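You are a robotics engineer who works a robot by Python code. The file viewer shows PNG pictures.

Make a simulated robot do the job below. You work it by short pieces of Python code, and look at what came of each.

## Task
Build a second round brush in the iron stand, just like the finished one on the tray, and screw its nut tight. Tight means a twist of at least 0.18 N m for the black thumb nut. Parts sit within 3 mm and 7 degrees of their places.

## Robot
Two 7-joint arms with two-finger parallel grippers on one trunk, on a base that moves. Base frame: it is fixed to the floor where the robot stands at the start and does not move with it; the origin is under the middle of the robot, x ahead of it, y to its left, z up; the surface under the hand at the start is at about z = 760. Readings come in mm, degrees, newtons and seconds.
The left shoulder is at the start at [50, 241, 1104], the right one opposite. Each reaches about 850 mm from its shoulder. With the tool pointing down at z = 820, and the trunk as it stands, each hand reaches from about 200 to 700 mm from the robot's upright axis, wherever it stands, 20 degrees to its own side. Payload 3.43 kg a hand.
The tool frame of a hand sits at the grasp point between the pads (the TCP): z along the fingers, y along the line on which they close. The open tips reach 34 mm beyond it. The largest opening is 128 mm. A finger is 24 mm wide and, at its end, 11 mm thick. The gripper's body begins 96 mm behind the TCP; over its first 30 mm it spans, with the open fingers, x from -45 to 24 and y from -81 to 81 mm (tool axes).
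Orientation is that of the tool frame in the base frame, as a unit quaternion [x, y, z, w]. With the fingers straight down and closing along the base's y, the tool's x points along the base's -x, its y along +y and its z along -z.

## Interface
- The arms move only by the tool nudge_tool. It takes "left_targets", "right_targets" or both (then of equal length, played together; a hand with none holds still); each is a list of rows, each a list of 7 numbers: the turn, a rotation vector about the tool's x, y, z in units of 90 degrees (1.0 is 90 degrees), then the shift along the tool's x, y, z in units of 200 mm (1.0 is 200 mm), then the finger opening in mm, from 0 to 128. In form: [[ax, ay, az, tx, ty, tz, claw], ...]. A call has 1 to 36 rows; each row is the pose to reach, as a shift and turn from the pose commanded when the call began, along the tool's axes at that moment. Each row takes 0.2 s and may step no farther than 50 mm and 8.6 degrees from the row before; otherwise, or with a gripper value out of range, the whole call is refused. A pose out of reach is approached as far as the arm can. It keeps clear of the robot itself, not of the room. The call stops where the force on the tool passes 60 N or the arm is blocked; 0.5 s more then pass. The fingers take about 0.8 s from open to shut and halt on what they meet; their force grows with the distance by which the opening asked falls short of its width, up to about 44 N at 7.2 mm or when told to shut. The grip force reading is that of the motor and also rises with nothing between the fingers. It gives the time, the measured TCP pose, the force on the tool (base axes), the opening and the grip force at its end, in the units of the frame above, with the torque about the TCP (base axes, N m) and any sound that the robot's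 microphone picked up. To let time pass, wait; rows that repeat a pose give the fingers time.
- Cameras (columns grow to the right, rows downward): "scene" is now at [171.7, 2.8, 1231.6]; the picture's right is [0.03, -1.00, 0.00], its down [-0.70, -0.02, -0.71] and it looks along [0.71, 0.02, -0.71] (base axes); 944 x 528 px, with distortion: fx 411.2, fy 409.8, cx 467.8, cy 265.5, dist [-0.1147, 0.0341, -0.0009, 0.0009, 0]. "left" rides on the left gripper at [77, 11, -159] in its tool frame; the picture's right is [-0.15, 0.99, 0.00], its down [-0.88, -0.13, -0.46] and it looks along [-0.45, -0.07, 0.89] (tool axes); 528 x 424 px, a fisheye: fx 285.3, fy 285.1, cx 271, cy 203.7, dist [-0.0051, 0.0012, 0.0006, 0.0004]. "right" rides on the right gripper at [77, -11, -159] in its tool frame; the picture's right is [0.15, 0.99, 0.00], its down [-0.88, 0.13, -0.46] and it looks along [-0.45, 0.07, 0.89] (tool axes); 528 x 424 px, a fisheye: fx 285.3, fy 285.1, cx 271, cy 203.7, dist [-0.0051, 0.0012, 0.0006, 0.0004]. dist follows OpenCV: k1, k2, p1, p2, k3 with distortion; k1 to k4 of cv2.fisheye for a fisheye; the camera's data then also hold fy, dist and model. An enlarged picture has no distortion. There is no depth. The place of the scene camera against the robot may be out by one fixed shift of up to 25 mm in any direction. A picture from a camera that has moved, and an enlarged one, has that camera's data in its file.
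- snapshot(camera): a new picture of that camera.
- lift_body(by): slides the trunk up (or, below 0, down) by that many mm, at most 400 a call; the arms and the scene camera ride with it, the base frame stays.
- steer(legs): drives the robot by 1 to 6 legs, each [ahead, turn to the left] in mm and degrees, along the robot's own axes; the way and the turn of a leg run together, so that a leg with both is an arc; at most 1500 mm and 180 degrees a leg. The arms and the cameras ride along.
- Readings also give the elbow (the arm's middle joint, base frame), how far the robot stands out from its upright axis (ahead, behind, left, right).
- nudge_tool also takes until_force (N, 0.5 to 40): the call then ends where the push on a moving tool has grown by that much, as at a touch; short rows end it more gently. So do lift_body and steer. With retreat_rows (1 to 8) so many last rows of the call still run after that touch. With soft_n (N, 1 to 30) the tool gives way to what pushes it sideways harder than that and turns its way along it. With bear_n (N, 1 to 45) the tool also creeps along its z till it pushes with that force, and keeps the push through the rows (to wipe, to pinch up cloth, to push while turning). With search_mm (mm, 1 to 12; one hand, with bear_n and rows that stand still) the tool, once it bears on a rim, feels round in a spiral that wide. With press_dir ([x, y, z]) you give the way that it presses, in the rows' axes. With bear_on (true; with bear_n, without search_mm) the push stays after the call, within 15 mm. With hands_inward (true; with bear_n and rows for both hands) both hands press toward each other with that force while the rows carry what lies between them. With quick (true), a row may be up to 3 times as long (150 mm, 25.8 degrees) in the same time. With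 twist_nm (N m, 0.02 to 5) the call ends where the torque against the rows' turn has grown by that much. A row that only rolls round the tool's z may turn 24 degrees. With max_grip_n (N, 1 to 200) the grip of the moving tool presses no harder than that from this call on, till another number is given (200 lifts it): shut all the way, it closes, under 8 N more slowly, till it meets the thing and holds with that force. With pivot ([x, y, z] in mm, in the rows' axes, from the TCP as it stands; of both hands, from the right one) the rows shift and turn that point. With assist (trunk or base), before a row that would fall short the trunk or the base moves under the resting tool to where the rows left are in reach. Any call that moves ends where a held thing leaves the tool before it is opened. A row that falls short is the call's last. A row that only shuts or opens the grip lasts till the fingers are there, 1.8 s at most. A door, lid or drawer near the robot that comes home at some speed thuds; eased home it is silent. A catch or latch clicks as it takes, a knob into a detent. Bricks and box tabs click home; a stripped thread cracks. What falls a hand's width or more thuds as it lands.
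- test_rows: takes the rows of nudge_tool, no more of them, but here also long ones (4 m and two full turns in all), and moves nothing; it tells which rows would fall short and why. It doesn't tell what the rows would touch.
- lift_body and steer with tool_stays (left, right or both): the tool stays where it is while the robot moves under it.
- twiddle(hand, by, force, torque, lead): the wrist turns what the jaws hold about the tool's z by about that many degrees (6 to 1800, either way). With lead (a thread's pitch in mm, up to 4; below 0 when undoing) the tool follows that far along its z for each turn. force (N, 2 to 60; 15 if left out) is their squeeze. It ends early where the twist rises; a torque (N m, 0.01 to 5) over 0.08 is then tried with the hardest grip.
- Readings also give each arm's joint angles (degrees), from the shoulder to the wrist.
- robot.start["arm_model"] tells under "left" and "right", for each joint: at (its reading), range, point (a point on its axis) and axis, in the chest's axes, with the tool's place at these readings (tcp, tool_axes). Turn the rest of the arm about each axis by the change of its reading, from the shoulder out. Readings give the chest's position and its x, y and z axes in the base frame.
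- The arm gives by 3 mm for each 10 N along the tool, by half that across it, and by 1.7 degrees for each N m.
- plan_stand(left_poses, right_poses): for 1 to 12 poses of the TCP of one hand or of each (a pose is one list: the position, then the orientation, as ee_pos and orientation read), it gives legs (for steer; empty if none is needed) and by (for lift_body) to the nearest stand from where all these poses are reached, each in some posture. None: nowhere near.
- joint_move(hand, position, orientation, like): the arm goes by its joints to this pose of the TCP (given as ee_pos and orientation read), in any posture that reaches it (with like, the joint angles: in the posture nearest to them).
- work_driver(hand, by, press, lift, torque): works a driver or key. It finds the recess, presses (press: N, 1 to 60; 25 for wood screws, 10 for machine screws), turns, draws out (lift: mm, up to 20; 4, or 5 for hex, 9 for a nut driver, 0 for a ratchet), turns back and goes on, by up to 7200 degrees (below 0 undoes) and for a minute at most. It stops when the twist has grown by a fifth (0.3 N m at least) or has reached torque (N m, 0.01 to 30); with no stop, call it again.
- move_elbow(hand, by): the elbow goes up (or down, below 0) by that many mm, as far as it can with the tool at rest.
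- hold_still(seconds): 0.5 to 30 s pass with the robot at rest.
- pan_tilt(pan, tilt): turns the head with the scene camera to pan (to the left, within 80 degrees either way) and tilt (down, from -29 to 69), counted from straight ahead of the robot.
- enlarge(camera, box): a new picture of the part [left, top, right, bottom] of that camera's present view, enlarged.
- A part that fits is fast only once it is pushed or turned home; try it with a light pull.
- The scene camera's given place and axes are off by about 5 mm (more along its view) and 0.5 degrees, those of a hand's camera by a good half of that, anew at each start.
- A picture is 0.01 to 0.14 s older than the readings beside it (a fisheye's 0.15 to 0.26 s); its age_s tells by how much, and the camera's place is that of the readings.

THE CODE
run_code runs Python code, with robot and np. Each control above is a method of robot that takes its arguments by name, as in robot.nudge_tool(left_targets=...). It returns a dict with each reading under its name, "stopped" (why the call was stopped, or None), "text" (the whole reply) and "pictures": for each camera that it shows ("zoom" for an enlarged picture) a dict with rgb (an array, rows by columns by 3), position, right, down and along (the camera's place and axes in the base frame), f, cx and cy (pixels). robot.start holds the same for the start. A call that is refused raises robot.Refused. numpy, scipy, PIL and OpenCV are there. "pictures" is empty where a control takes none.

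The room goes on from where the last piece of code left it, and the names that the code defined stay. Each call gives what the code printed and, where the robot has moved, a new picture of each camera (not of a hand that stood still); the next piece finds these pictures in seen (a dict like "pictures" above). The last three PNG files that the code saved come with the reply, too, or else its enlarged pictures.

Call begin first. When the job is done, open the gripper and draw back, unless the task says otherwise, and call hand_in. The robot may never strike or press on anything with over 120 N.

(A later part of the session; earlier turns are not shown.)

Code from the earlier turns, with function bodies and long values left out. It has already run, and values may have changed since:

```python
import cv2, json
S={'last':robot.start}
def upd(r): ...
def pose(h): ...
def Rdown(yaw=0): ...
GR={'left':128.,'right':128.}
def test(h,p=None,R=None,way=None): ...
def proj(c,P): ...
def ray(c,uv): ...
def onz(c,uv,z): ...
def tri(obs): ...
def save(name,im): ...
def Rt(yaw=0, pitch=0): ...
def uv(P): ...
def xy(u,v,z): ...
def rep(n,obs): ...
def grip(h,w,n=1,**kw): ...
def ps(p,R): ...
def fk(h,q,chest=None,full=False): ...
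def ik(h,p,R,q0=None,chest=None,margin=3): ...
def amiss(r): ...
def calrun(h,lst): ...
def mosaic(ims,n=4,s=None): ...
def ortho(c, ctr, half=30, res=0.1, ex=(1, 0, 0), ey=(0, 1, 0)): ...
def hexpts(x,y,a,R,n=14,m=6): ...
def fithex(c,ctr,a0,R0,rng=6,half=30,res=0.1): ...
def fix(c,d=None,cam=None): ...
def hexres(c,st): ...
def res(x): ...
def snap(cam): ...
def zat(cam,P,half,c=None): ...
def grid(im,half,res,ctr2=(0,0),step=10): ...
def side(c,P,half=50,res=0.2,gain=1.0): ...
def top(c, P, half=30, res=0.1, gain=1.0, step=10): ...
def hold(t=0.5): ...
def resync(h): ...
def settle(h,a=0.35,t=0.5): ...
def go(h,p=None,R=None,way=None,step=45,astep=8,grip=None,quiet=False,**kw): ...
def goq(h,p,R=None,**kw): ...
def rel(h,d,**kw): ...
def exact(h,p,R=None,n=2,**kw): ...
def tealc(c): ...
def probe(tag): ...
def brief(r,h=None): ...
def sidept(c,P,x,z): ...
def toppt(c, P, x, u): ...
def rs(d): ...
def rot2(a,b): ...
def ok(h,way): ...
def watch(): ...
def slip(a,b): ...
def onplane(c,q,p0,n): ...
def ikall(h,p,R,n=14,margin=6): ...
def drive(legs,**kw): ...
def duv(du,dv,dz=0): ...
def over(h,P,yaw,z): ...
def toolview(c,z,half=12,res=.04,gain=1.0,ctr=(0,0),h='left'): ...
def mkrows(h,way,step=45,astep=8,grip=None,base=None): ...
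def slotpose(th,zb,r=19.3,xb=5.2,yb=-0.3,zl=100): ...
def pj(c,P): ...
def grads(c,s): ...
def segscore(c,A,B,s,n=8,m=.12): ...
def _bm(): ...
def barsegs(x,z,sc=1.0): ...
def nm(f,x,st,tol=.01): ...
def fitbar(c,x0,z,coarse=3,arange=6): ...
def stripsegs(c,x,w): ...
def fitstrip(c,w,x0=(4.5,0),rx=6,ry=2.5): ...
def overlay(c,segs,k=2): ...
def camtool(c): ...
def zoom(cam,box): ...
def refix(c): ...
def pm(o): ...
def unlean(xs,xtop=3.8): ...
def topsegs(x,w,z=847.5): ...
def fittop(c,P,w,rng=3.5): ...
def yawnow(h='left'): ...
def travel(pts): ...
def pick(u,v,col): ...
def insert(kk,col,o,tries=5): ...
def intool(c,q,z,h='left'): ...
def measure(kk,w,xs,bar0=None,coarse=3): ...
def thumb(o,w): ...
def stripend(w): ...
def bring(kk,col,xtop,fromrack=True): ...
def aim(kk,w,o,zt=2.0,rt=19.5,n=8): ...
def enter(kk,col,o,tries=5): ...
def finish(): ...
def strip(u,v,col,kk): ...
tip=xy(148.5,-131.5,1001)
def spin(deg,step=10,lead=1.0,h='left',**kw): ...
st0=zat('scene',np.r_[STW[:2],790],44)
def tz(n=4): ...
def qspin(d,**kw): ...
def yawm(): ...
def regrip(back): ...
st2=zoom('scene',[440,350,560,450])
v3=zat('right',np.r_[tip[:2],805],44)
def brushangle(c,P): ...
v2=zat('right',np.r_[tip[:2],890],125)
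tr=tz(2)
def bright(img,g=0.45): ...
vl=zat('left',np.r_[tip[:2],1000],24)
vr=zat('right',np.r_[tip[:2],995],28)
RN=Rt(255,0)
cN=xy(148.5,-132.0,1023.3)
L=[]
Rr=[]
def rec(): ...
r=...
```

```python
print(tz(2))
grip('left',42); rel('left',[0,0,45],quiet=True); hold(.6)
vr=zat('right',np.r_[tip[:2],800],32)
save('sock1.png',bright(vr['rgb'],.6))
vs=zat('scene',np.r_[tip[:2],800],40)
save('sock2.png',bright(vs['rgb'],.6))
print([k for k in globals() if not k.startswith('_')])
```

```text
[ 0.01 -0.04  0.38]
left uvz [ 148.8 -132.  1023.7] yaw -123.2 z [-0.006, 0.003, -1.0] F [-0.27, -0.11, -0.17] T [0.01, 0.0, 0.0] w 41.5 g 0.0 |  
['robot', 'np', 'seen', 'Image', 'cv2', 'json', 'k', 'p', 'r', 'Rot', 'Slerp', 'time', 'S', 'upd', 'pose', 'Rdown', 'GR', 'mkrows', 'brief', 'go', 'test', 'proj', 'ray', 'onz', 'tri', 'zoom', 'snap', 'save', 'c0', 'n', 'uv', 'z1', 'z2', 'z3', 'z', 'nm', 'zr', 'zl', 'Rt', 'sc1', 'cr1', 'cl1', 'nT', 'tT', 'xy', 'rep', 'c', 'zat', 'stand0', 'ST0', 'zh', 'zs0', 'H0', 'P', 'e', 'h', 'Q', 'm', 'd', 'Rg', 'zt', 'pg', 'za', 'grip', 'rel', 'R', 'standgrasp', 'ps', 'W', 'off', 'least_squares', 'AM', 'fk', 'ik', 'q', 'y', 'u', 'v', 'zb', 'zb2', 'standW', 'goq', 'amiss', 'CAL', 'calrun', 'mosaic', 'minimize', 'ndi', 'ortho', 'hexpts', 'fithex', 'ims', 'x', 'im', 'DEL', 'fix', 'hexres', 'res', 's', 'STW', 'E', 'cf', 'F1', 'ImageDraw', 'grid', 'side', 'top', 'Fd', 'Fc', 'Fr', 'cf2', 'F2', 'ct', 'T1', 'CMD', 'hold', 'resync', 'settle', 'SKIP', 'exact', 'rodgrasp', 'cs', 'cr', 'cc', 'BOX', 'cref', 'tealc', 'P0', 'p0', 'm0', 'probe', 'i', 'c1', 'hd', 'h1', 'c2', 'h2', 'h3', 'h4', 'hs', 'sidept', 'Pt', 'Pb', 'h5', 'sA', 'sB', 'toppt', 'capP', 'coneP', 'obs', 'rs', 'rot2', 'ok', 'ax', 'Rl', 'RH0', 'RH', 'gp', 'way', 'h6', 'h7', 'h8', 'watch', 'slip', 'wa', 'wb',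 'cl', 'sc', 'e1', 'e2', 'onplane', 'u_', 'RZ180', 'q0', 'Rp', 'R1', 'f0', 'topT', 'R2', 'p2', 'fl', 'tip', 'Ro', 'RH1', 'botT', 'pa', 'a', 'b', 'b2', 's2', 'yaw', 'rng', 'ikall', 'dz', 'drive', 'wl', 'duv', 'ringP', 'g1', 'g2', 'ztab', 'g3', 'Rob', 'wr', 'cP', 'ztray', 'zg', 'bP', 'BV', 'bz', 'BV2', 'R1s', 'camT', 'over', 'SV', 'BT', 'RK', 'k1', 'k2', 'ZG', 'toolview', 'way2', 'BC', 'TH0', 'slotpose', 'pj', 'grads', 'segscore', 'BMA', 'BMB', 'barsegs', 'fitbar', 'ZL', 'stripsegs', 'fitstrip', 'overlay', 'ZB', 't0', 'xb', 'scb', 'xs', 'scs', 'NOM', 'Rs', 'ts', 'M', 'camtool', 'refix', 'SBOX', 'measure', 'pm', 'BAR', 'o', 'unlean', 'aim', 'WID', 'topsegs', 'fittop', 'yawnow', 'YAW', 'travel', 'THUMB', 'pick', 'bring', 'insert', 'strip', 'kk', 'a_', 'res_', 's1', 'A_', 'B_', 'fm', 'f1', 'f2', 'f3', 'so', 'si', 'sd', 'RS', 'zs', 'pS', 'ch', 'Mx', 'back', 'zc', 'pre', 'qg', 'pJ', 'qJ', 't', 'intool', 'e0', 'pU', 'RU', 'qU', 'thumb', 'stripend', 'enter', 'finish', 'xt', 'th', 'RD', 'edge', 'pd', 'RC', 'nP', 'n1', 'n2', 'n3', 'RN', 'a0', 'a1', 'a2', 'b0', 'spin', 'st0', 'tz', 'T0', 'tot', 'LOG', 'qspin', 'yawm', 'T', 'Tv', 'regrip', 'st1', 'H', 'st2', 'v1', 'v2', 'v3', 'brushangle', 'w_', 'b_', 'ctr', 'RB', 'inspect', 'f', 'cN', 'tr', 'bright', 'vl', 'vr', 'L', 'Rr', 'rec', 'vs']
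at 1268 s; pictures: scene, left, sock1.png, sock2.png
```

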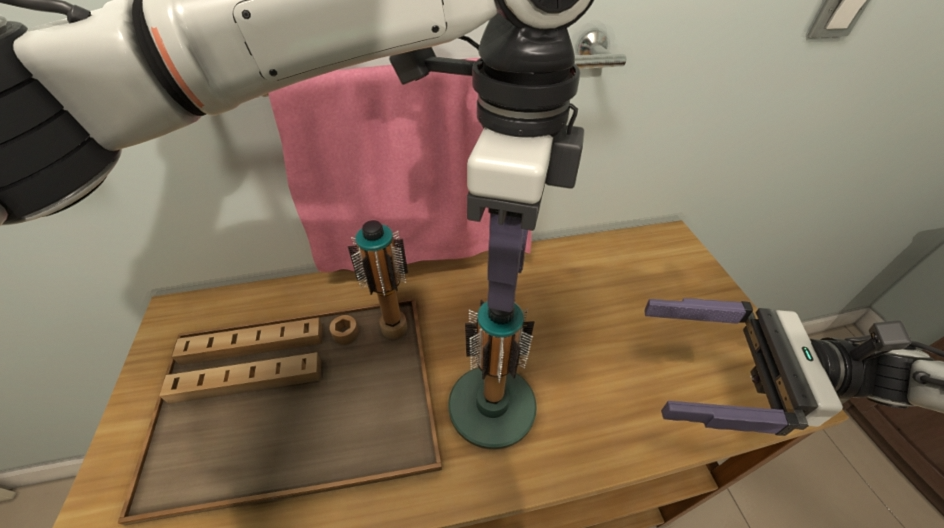

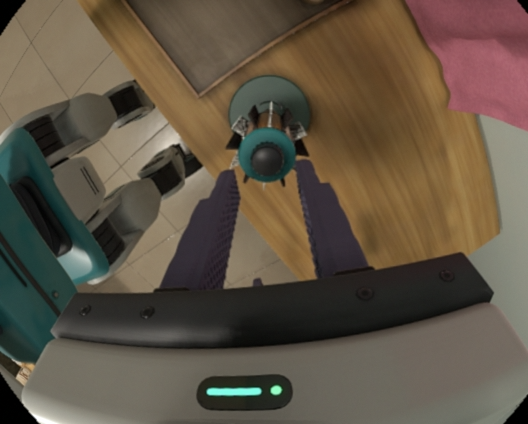

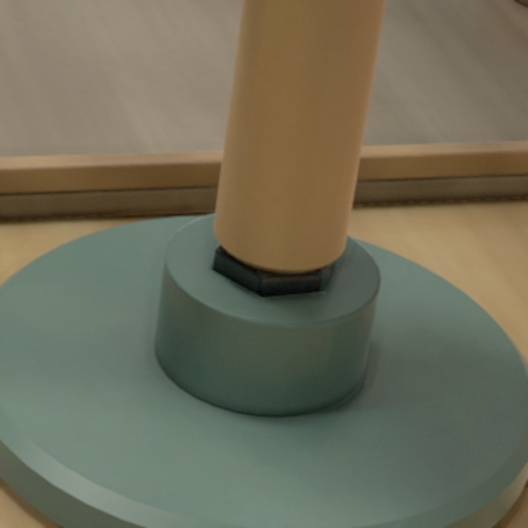

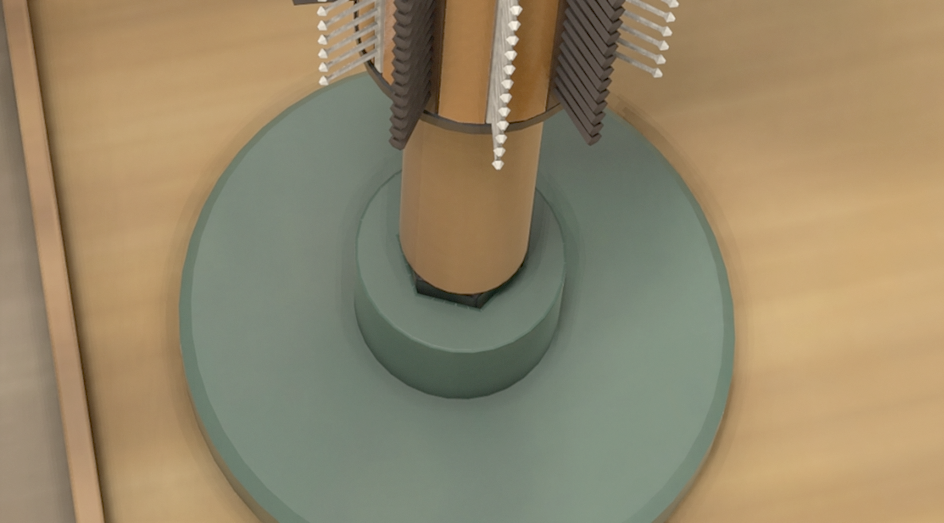

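```python
for c,pts in ((vr,[(212,268),(262,295),(324,290)]),(vs,[(417,292),(481,308),(400,235)])):
    Q=np.array([onz(c,p,799)[:2] for p in pts]); print(Q, np.degrees(np.arctan2(*(Q-tip[:2])[:,::-1].T))%60, [np.degrees(np.arctan2(*(Q[i+1]-Q[i])[::-1]))%60 for i in range(2)])
o1=ortho(vr,np.r_[tip[:2],799],28,.1); o2=ortho(vs,np.r_[tip[:2],799],28,.1)
save('sock3.png',np.hstack([bright(o1,.6),bright(o2,.6)]))
p,R=over('left',tip,187,1070)
if ok('left',[(p,R)]):
    go('left',p,R); hold(1)
    v=zat('left',np.r_[tip[:2],975],50)
    save('ortho3.png',bright(ortho(v,np.r_[tip[:2],972],48,.15),.7))
for nm in ('st0','st1','st2','v1','v2','v3'):
    x=globals()[nm]; print(nm,type(x), x['position'] if isinstance(x,dict) else '')
```

```text
[[ 497.27 -193.26]
 [ 503.65 -205.85]
 [ 517.92 -207.05]] [51.68  1.45  4.96] [np.float64(56.88285857045711), np.float64(55.206244259488486)]
[[ 505.57 -181.41]
 [ 497.39 -193.75]
 [ 519.78 -182.55]] [46.19 53.89 50.63] [np.float64(56.47154647904024), np.float64(26.56798939300477)]
left uvz [  71.2 -141.6 1070.9] yaw -172.9 z [0.004, 0.004, -1.0] F [0.0, -0.7, 0.7] T [-0.02, 0.04, 0.05] w 41.5 g 0.1 |  
st0 <class 'dict'> [ 261.59  -70.1  1345.76]
st1 <class 'dict'> [ 261.59  -70.1  1342.26]
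st2 <class 'dict'> [ 261.59  -70.2  1341.26]
v1 <class 'dict'> [ 508.18 -196.13 1224.47]
v2 <class 'dict'> [ 333.34 -522.85 1020.65]
v3 <class 'dict'> [ 333.13 -522.45 1018.75]
at 1271 s; pictures: scene, left, sock3.png, ortho3.png
```

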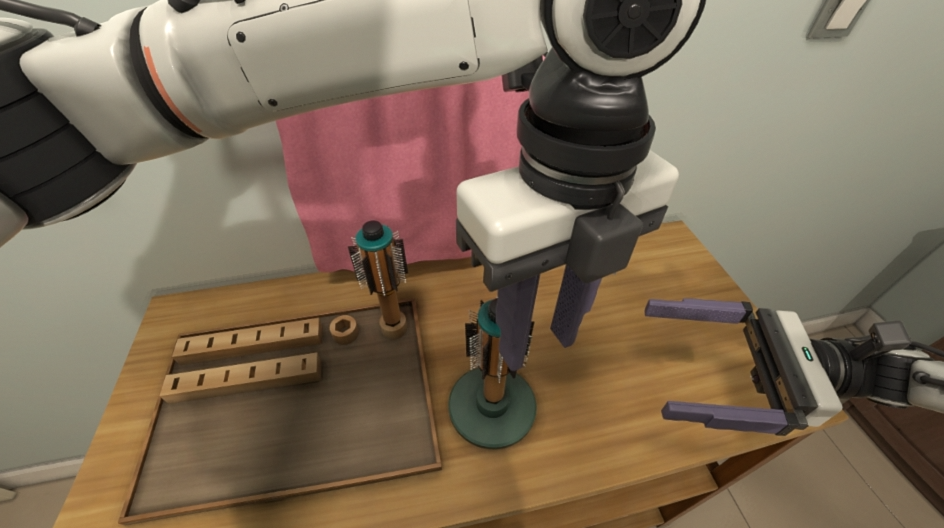

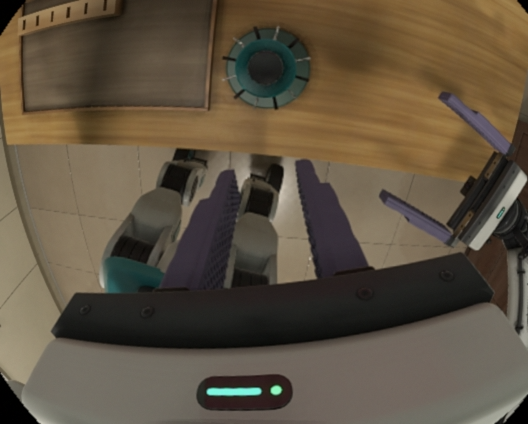

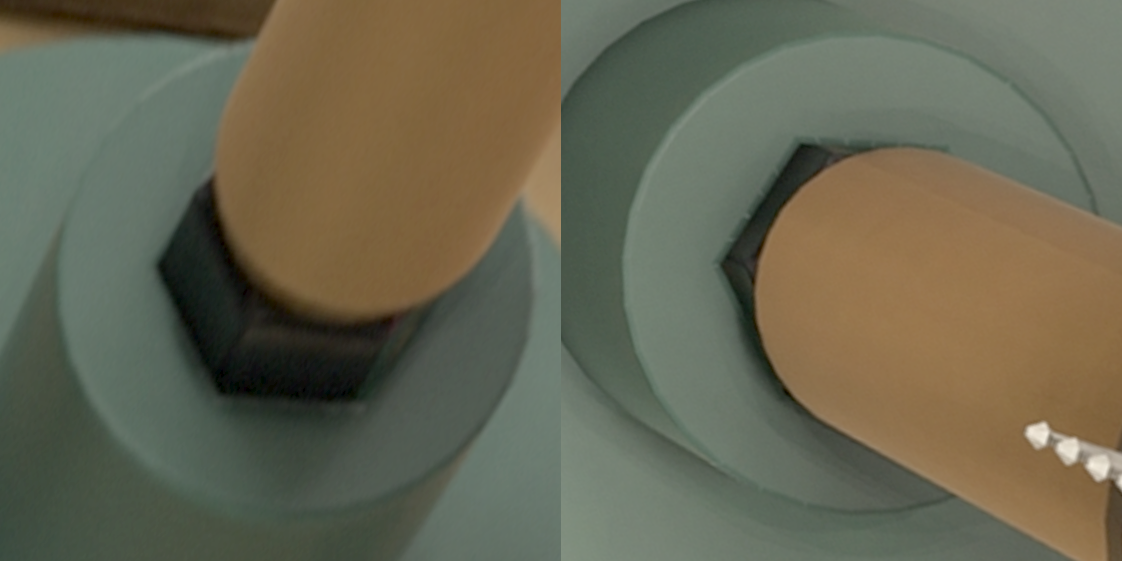

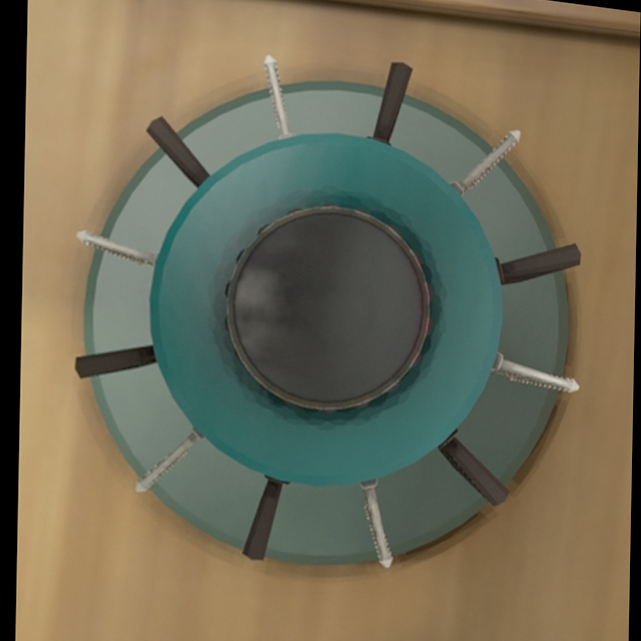

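```python
ims=[bright(ortho(c,np.r_[tip[:2],799],28,.125),.55) for c in (v3,v2,vr)]
ims2=[bright(ortho(c,np.r_[tip[:2],799],28,.125),.55) for c in (st0,st2,vs)]
save('sock4.png',np.vstack([np.hstack(ims),np.hstack(ims2)]))
```

```text
at 1271 s; pictures: sock4.png
```

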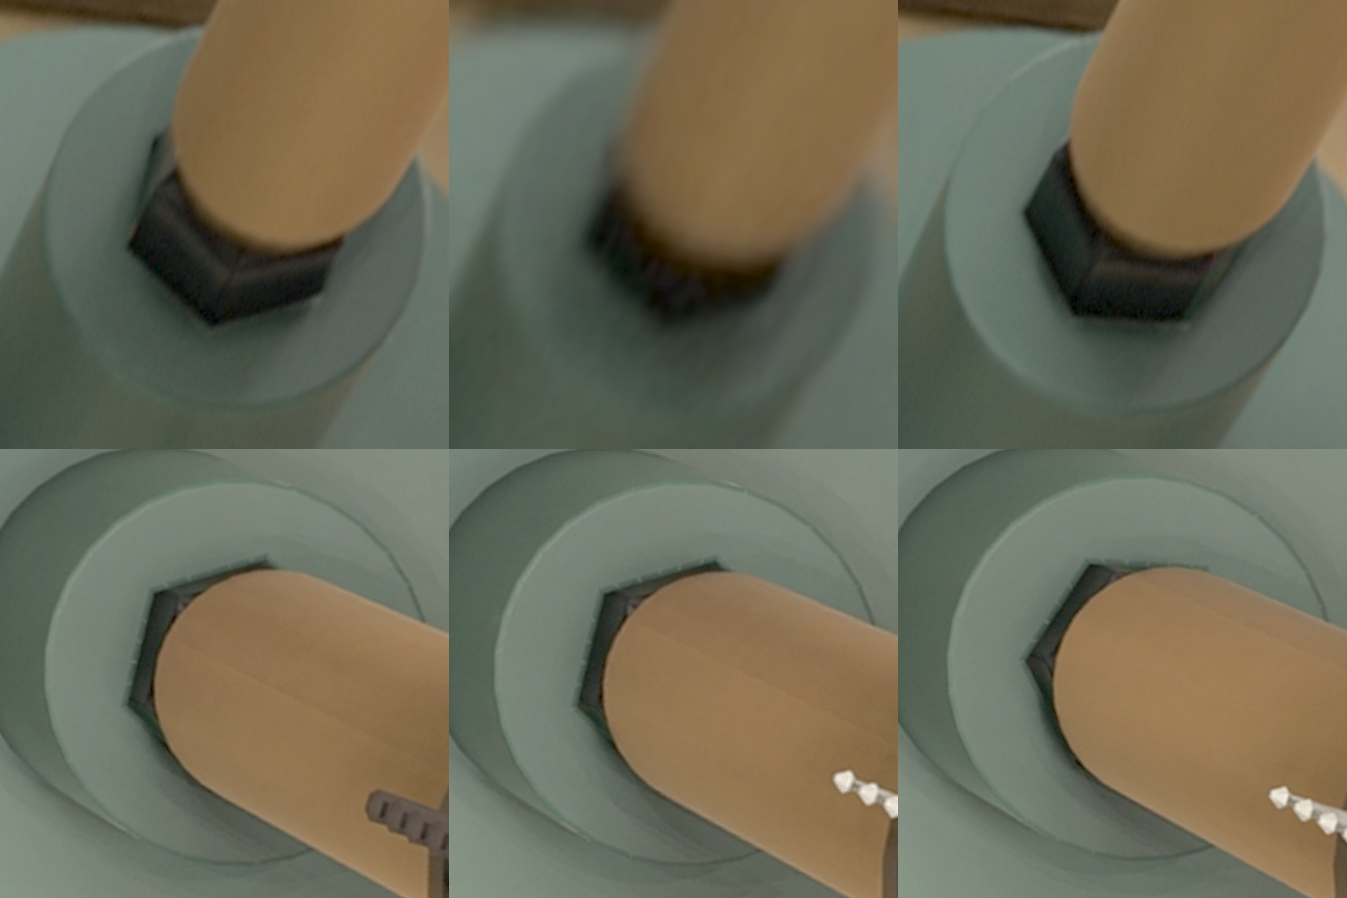

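```python
cB=xy(149.0,-131.8,1010.6); RB=Rt(243,0)
way=[(np.r_[cB[:2],1070],RB),(cB,RB)]
GR['left']=64
if ok('left',way):
    go('left',way=way[:1],grip=64,quiet=True); exact('left',np.r_[cB[:2],1040],RB); settle('left'); exact('left',cB,RB); hold(.5)
    print(uv(pose('left')[0]), S['left_force'] if 'left_force' in S else '')
    L=[];Rr=[]
    rec()
    save('cap_pre.png',bright(zat('right',np.r_[tip[:2],985],45)['rgb'],.6))
```

```text
[ 150.44 -131.11 1010.5 ]
at 1277 s; pictures: scene, left, cap_pre.png
```

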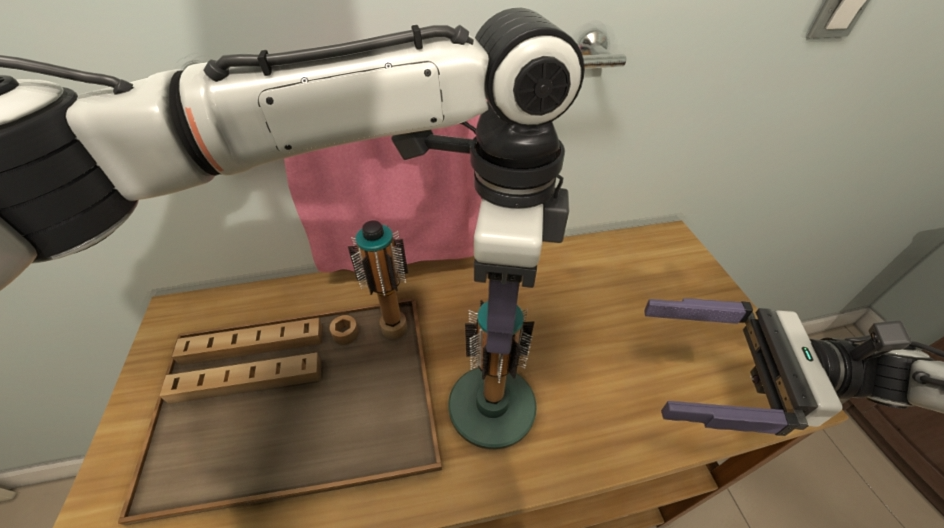

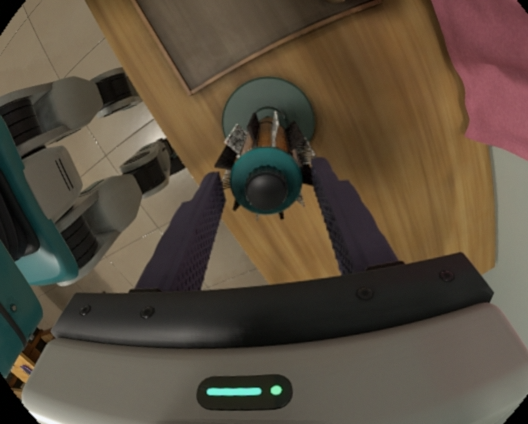

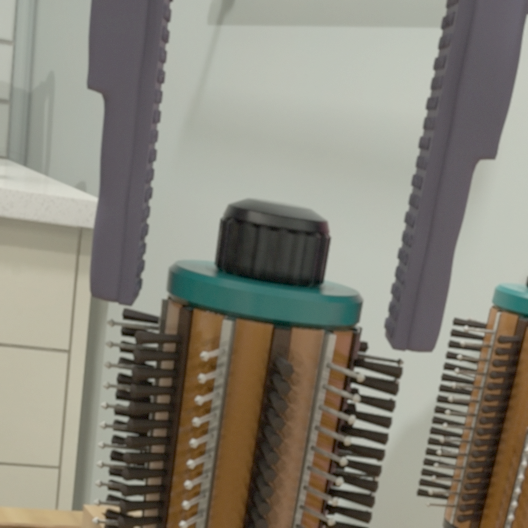

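```python
grip('left',0,n=2); 
L=[];Rr=[];SK=[]
def rec():
    hold(.5)
    L.append(zat('left',np.r_[tip[:2],1000],22)); Rr.append(zat('right',np.r_[tip[:2],990],28)); SK.append(zat('right',np.r_[tip[:2],800],32))
rec(); print(yawm())
for k in range(2):
    r=spin(-4,step=1,lead=0,twist_nm=0.55); print('  ->',yawm(), r['stopped']); rec()
    if r['stopped']: break
save('nutr3.png',np.hstack([np.vstack([bright(x['rgb'])[130:430] for x in Rr]),np.vstack([bright(x['rgb'],.6)[130:430] for x in SK])]))
save('nutl3.png',np.hstack([bright(x['rgb']) for x in L]))
```

```text
left uvz [ 150.3 -131.1 1010.5] yaw -116.9 z [-0.001, 0.002, -1.0] F [-0.1, -0.16, 0.05] T [0.0, -0.03, 0.0] w 49.0 g 43.9 |  
243.08739796472946
left uvz [ 150.3 -131.3 1010.5] yaw -113.1 z [0.0, 0.0, -1.0] F [-0.3, -0.3, 0.2] T [-0.02, -0.05, -0.01] w 48.7 g 44.2 |  
  -> 246.90320290424046 None
left uvz [ 150.1 -131.3 1010.5] yaw -109.0 z [0.0, 0.003, -1.0] F [0.7, -0.4, -0.2] T [-0.07, -0.15, -0.03] w 48.7 g 43.6 |  
  -> 251.0354329598987 None
at 1283 s; pictures: scene, left, nutr3.png, nutl3.png
```

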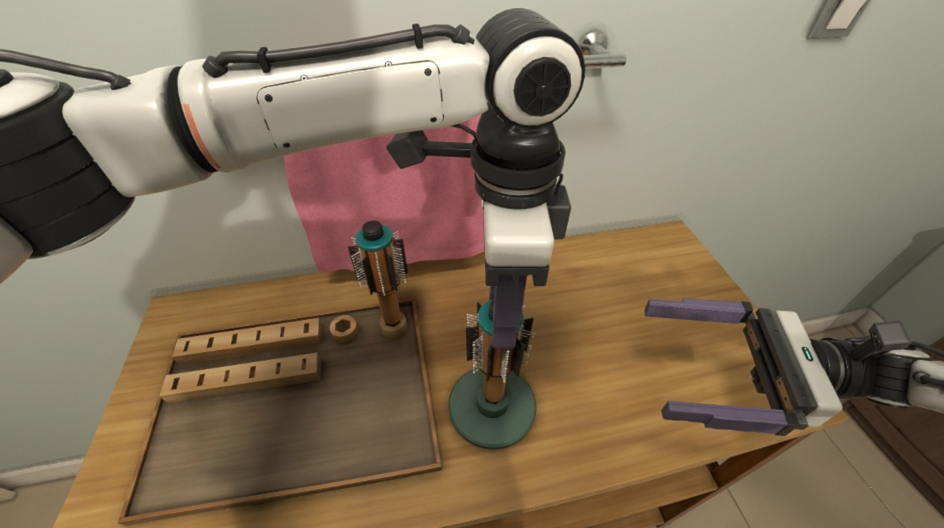

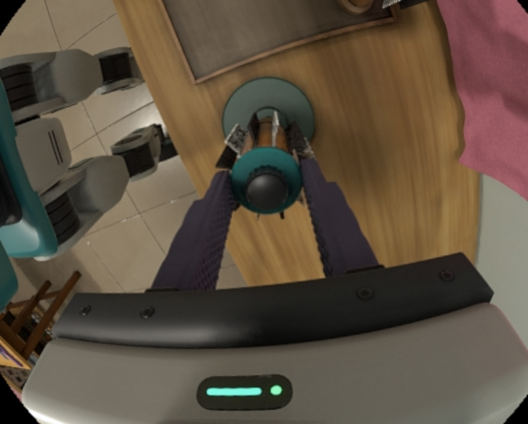

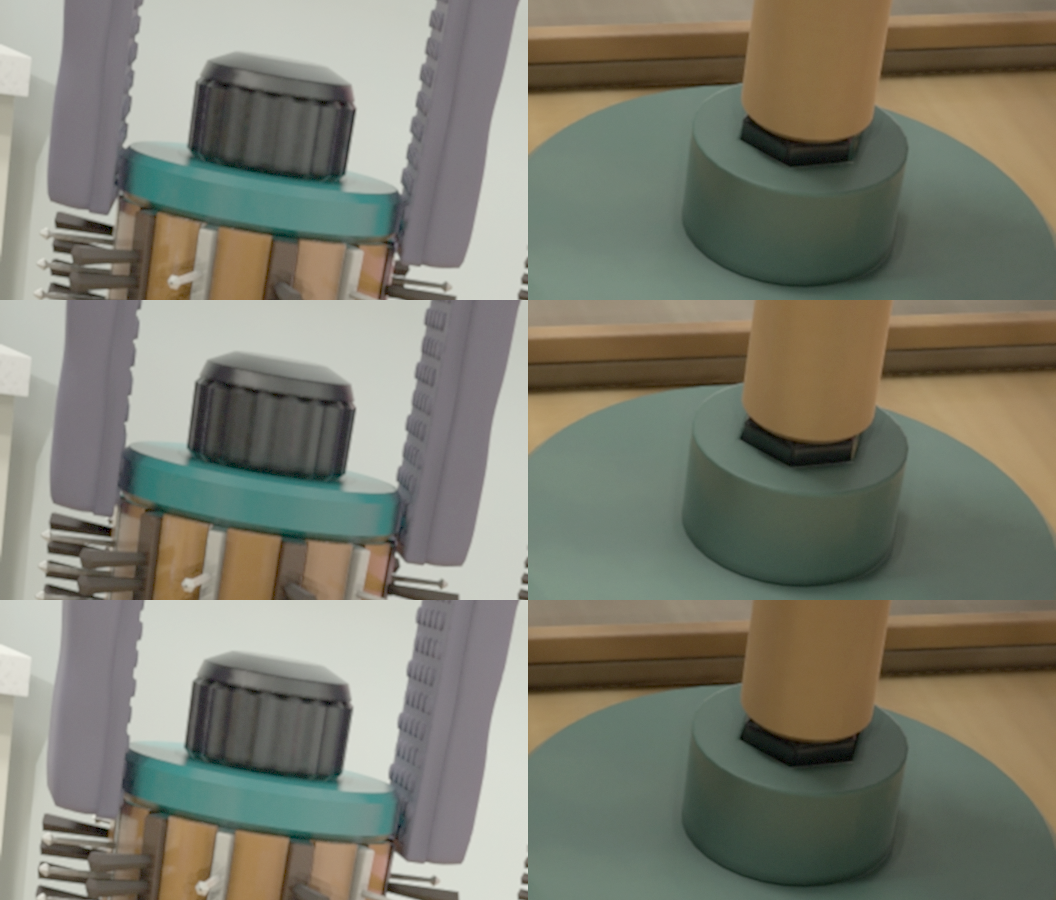

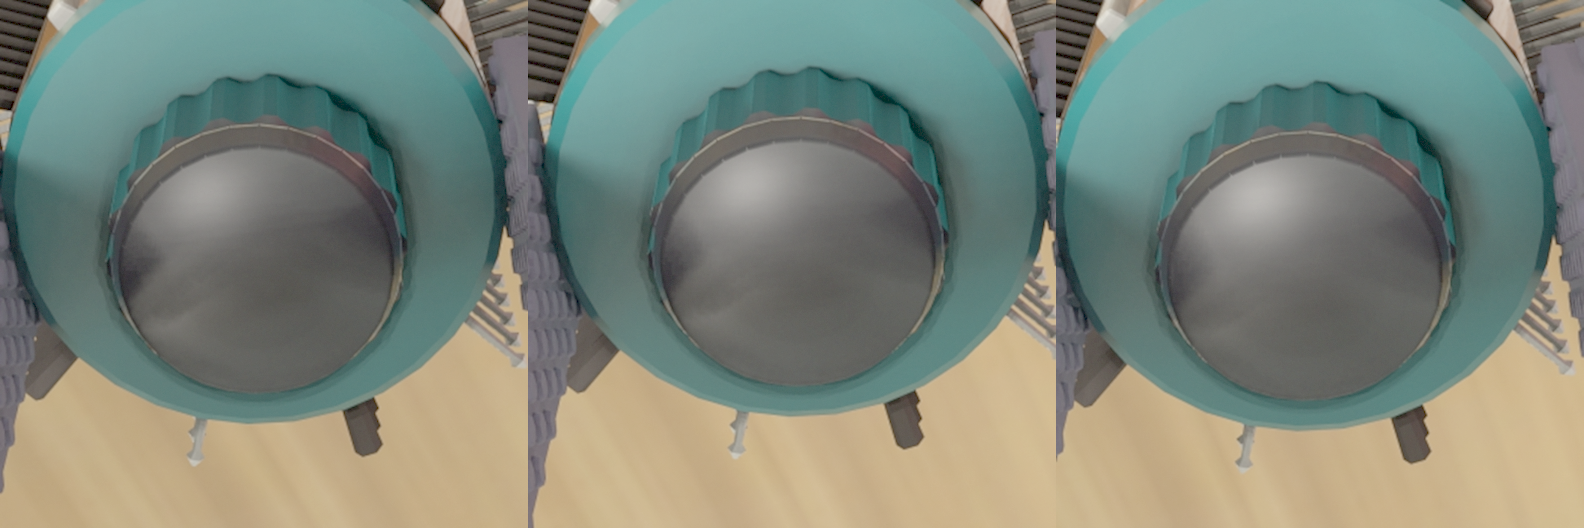

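```python
for k in range(2):
    r=spin(-3.5,step=1,lead=0,twist_nm=0.55); print('  ->',yawm(), r['stopped']); rec(); print(tz(1))
    if r['stopped']: break
save('nutr4.png',np.hstack([np.vstack([bright(x['rgb'])[130:430] for x in Rr[2:]]),np.vstack([bright(x['rgb'],.6)[130:430] for x in SK[2:]])]))
save('nutl4.png',np.hstack([bright(x['rgb']) for x in L[2:]]))
```

```text
left uvz [ 149.9 -131.3 1010.5] yaw -106.1 z [0.003, -0.0, -1.0] F [0.4, 0.6, 0.2] T [0.0, 0.0, -0.24] w 48.7 g 43.2 |  
  -> 253.9002236713626 None
[ 0.05 -0.01 -0.03]
left uvz [ 150.  -131.3 1010.5] yaw -102.8 z [0.003, -0.0, -1.0] F [1.0, 0.1, 0.8] T [-0.02, 0.02, -0.28] w 48.7 g 43.5 |  
  -> 257.1764858844233 None
[-0.02  0.   -0.06]
at 1287 s; pictures: scene, left, nutr4.png, nutl4.png
```

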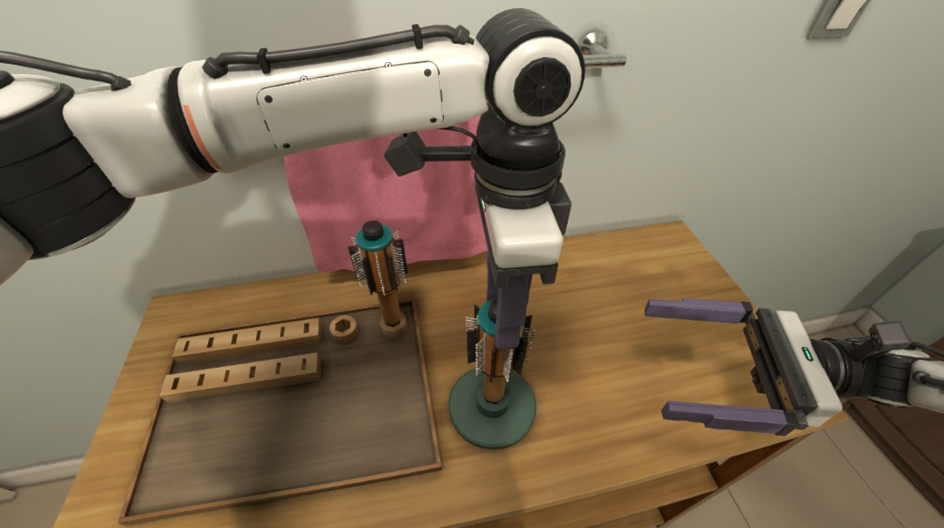

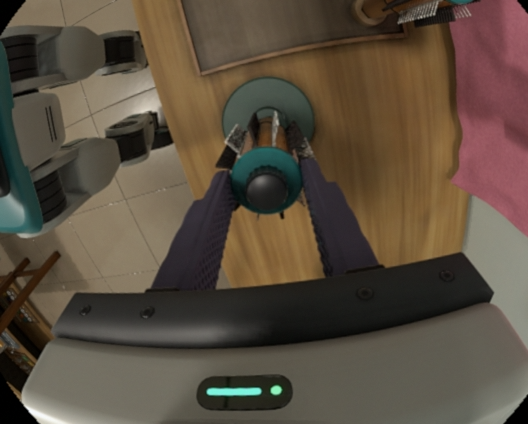

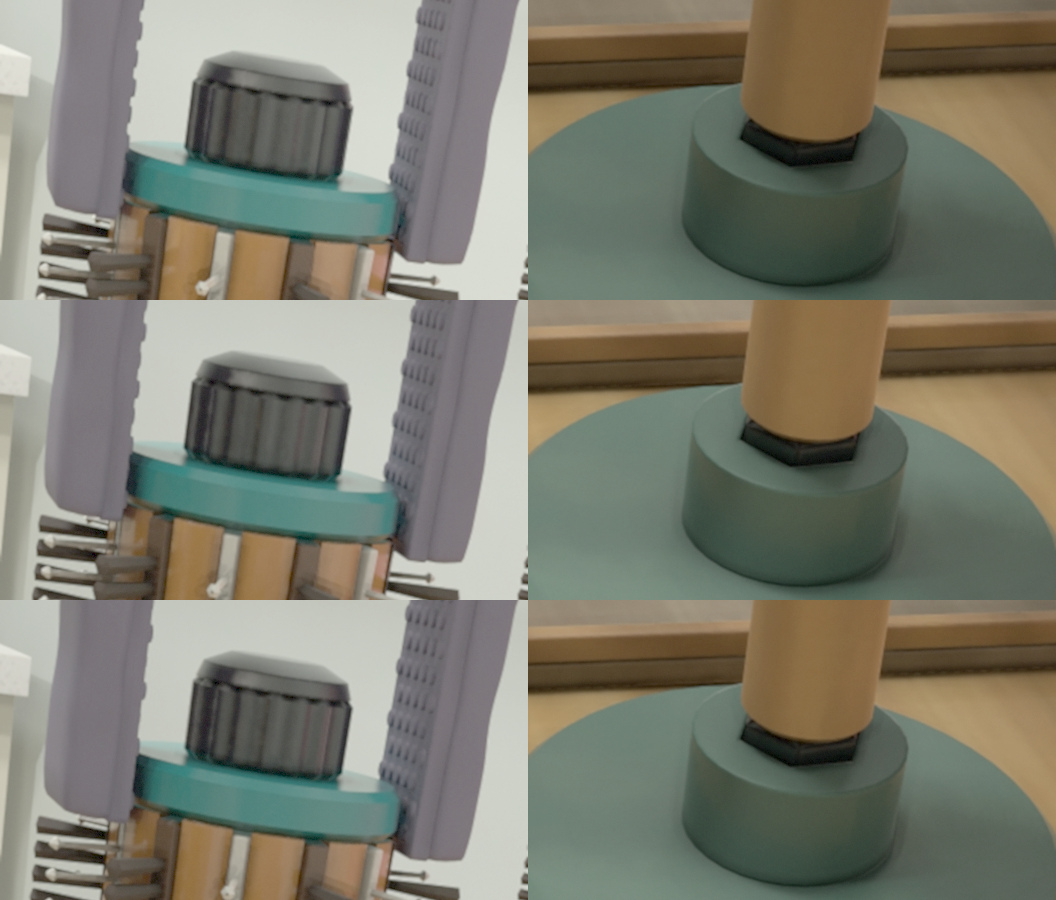

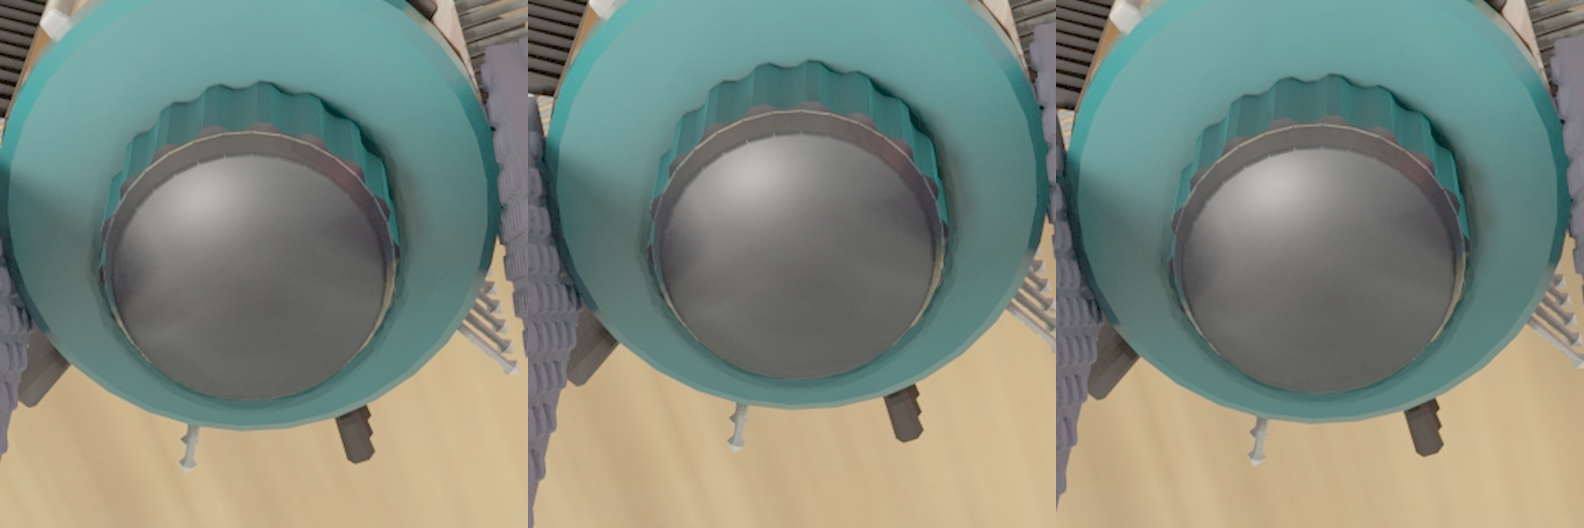

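```python
for k in range(2):
    r=spin(-5.5,step=1,lead=0,twist_nm=0.55); print('  ->',yawm(), r['stopped']); rec(); print(tz(1))
    if r['stopped']: break
save('nutr5.png',np.hstack([np.vstack([bright(x['rgb'])[130:430] for x in Rr[4:]]),np.vstack([bright(x['rgb'],.6)[130:430] for x in SK[4:]])]))
save('nutl5.png',np.hstack([bright(x['rgb']) for x in L[4:]]))
```

```text
left uvz [ 150.3 -131.2 1010.5] yaw -97.1 z [0.001, -0.001, -1.0] F [1.4, -0.4, 0.2] T [-0.05, 0.0, -0.19] w 48.7 g 43.5 |  
  -> 262.9434583622035 None
[ 0.01  0.01 -0.05]
left uvz [ 150.5 -131.2 1010.5] yaw -91.8 z [0.003, -0.0, -1.0] F [0.6, 0.5, -0.9] T [0.01, -0.02, -0.26] w 48.7 g 43.7 |  
  -> 268.2172447340994 None
[ 0.02  0.   -0.13]
at 1292 s; pictures: scene, left, nutr5.png, nutl5.png
```

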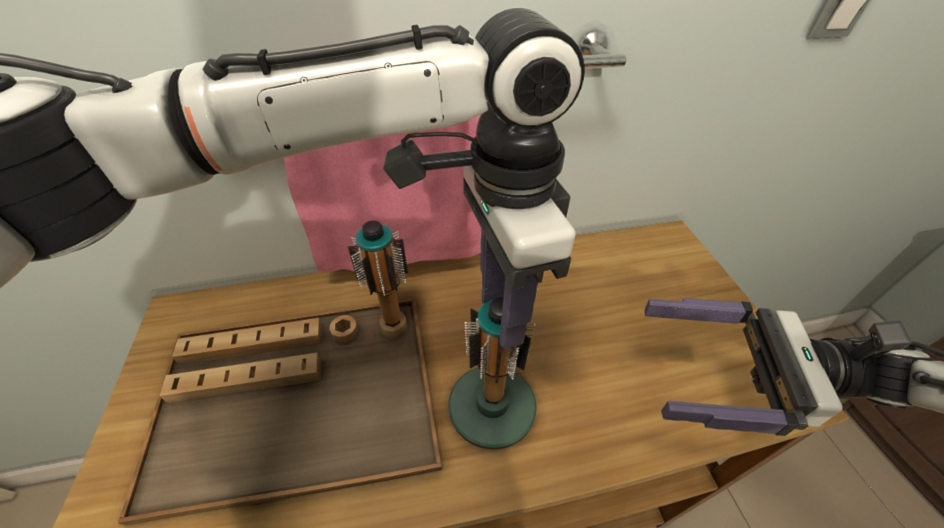

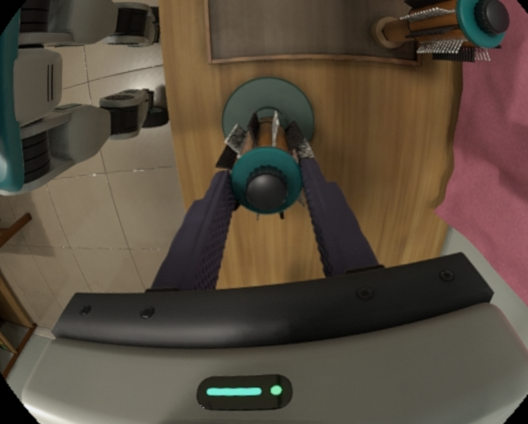

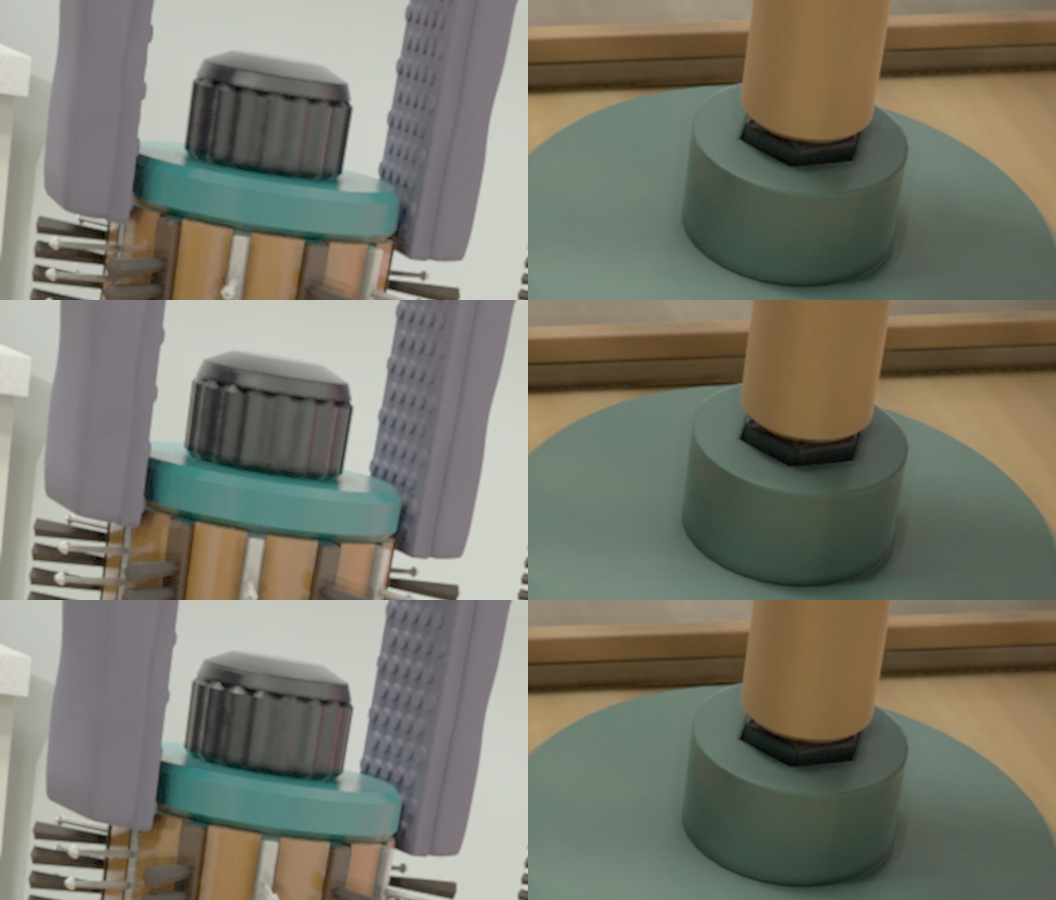

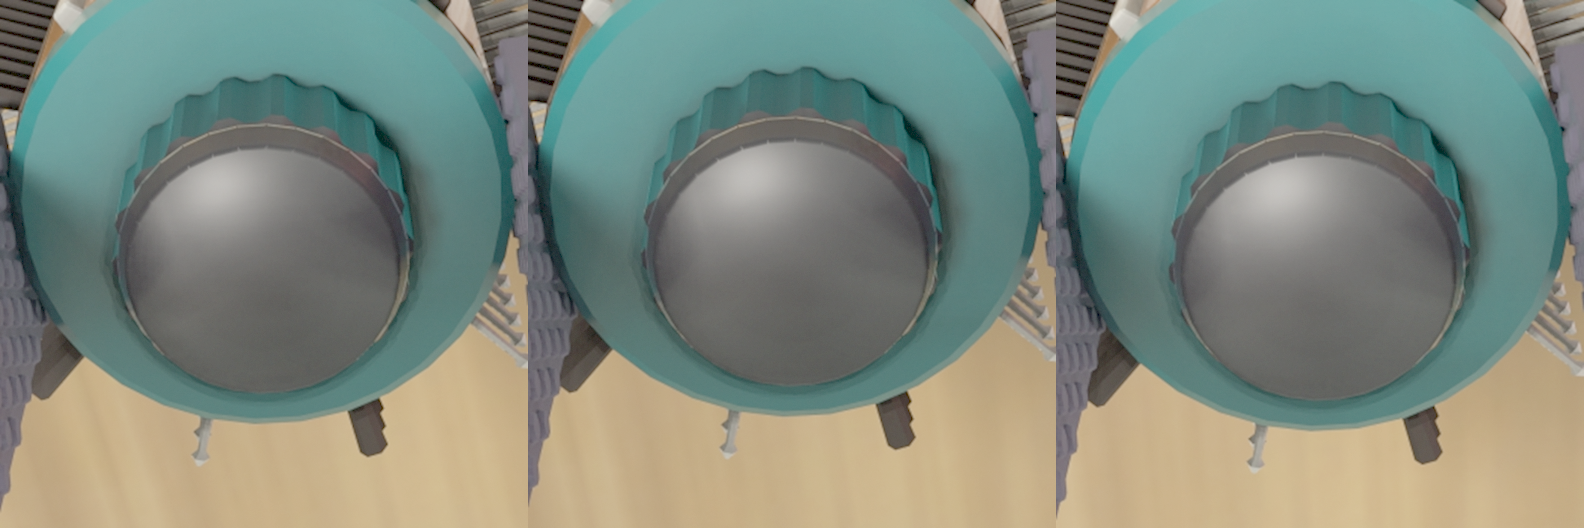

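```python
grip('left',64); rel('left',[0,0,14],quiet=True)
RN=Rt(262.7,0); cN=xy(149.0,-131.8,1023.5)
go('left',cN,RN,grip=42,quiet=True); settle('left'); exact('left',cN,RN); hold(.5)
grip('left',0,n=2)
L=[];Rr=[];SK=[]
rec(); print(yawm())
for k in range(5):
    r=spin(6,step=1.5,lead=1.0,twist_nm=0.5); print('  ->',yawm(), r['stopped']); rec(); t=tz(1); print(t)
    if r['stopped'] or t[2]>0.3: break
save('nutr6.png',np.hstack([np.vstack([bright(x['rgb'])[180:400] for x in Rr]),np.vstack([bright(x['rgb'],.6)[180:400] for x in SK])]))
save('nutl6.png',mosaic([bright(x['rgb']) for x in L]) if 0 else np.hstack([cv2.resize(bright(x['rgb']),(330,330)) for x in L]))
```

```text
left uvz [ 150.1 -131.  1010.5] yaw -91.3 z [0.001, -0.001, -1.0] F [0.55, 0.0, -0.1] T [0.01, 0.0, -0.02] w 63.9 g 0.1 |  
left uvz [ 149.6 -132.6 1022.8] yaw -97.4 z [-0.005, 0.003, -1.0] F [0.1, -0.02, 0.22] T [-0.03, 0.04, 0.0] w 25.5 g 44.1 |  
262.6202475233637
left uvz [ 149.6 -132.7 1022.8] yaw -103.2 z [-0.007, 0.002, -1.0] F [0.2, -1.1, -0.7] T [-0.02, -0.03, 0.0] w 25.5 g 43.5 |  
  -> 256.76503609101337 None
[0.03 0.   0.02]
left uvz [ 149.4 -132.5 1022.8] yaw -108.6 z [-0.002, 0.003, -1.0] F [0.1, 0.0, -0.3] T [0.07, 0.19, 0.19] w 25.5 g 43.1 |  
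  -> 251.44848680276573 None
[0.1  0.19 0.11]
left uvz [ 149.8 -132.2 1022.8] yaw -114.5 z [-0.007, 0.0, -1.0] F [1.4, 0.7, -0.3] T [0.18, 0.0, 0.27] w 25.5 g 44.5 |  
  -> 245.50433310712842 None
[ 0.07 -0.04  0.17]
left uvz [ 149.7 -132.5 1022.8] yaw -120.8 z [-0.006, 0.003, -1.0] F [0.4, 0.9, -0.5] T [0.17, -0.07, 0.23] w 25.5 g 43.7 |  
  -> 239.17710892875567 None
[ 0.15 -0.05  0.12]
left uvz [ 149.7 -132.9 1022.8] yaw -126.5 z [-0.004, 0.003, -1.0] F [-1.3, 0.9, 0.7] T [-0.04, 0.08, 0.42] w 25.5 g 44.2 |  
  -> 233.4888422037097 None
[-0.01 -0.02  0.33]
at 1309 s; pictures: scene, left, nutr6.png, nutl6.png
```

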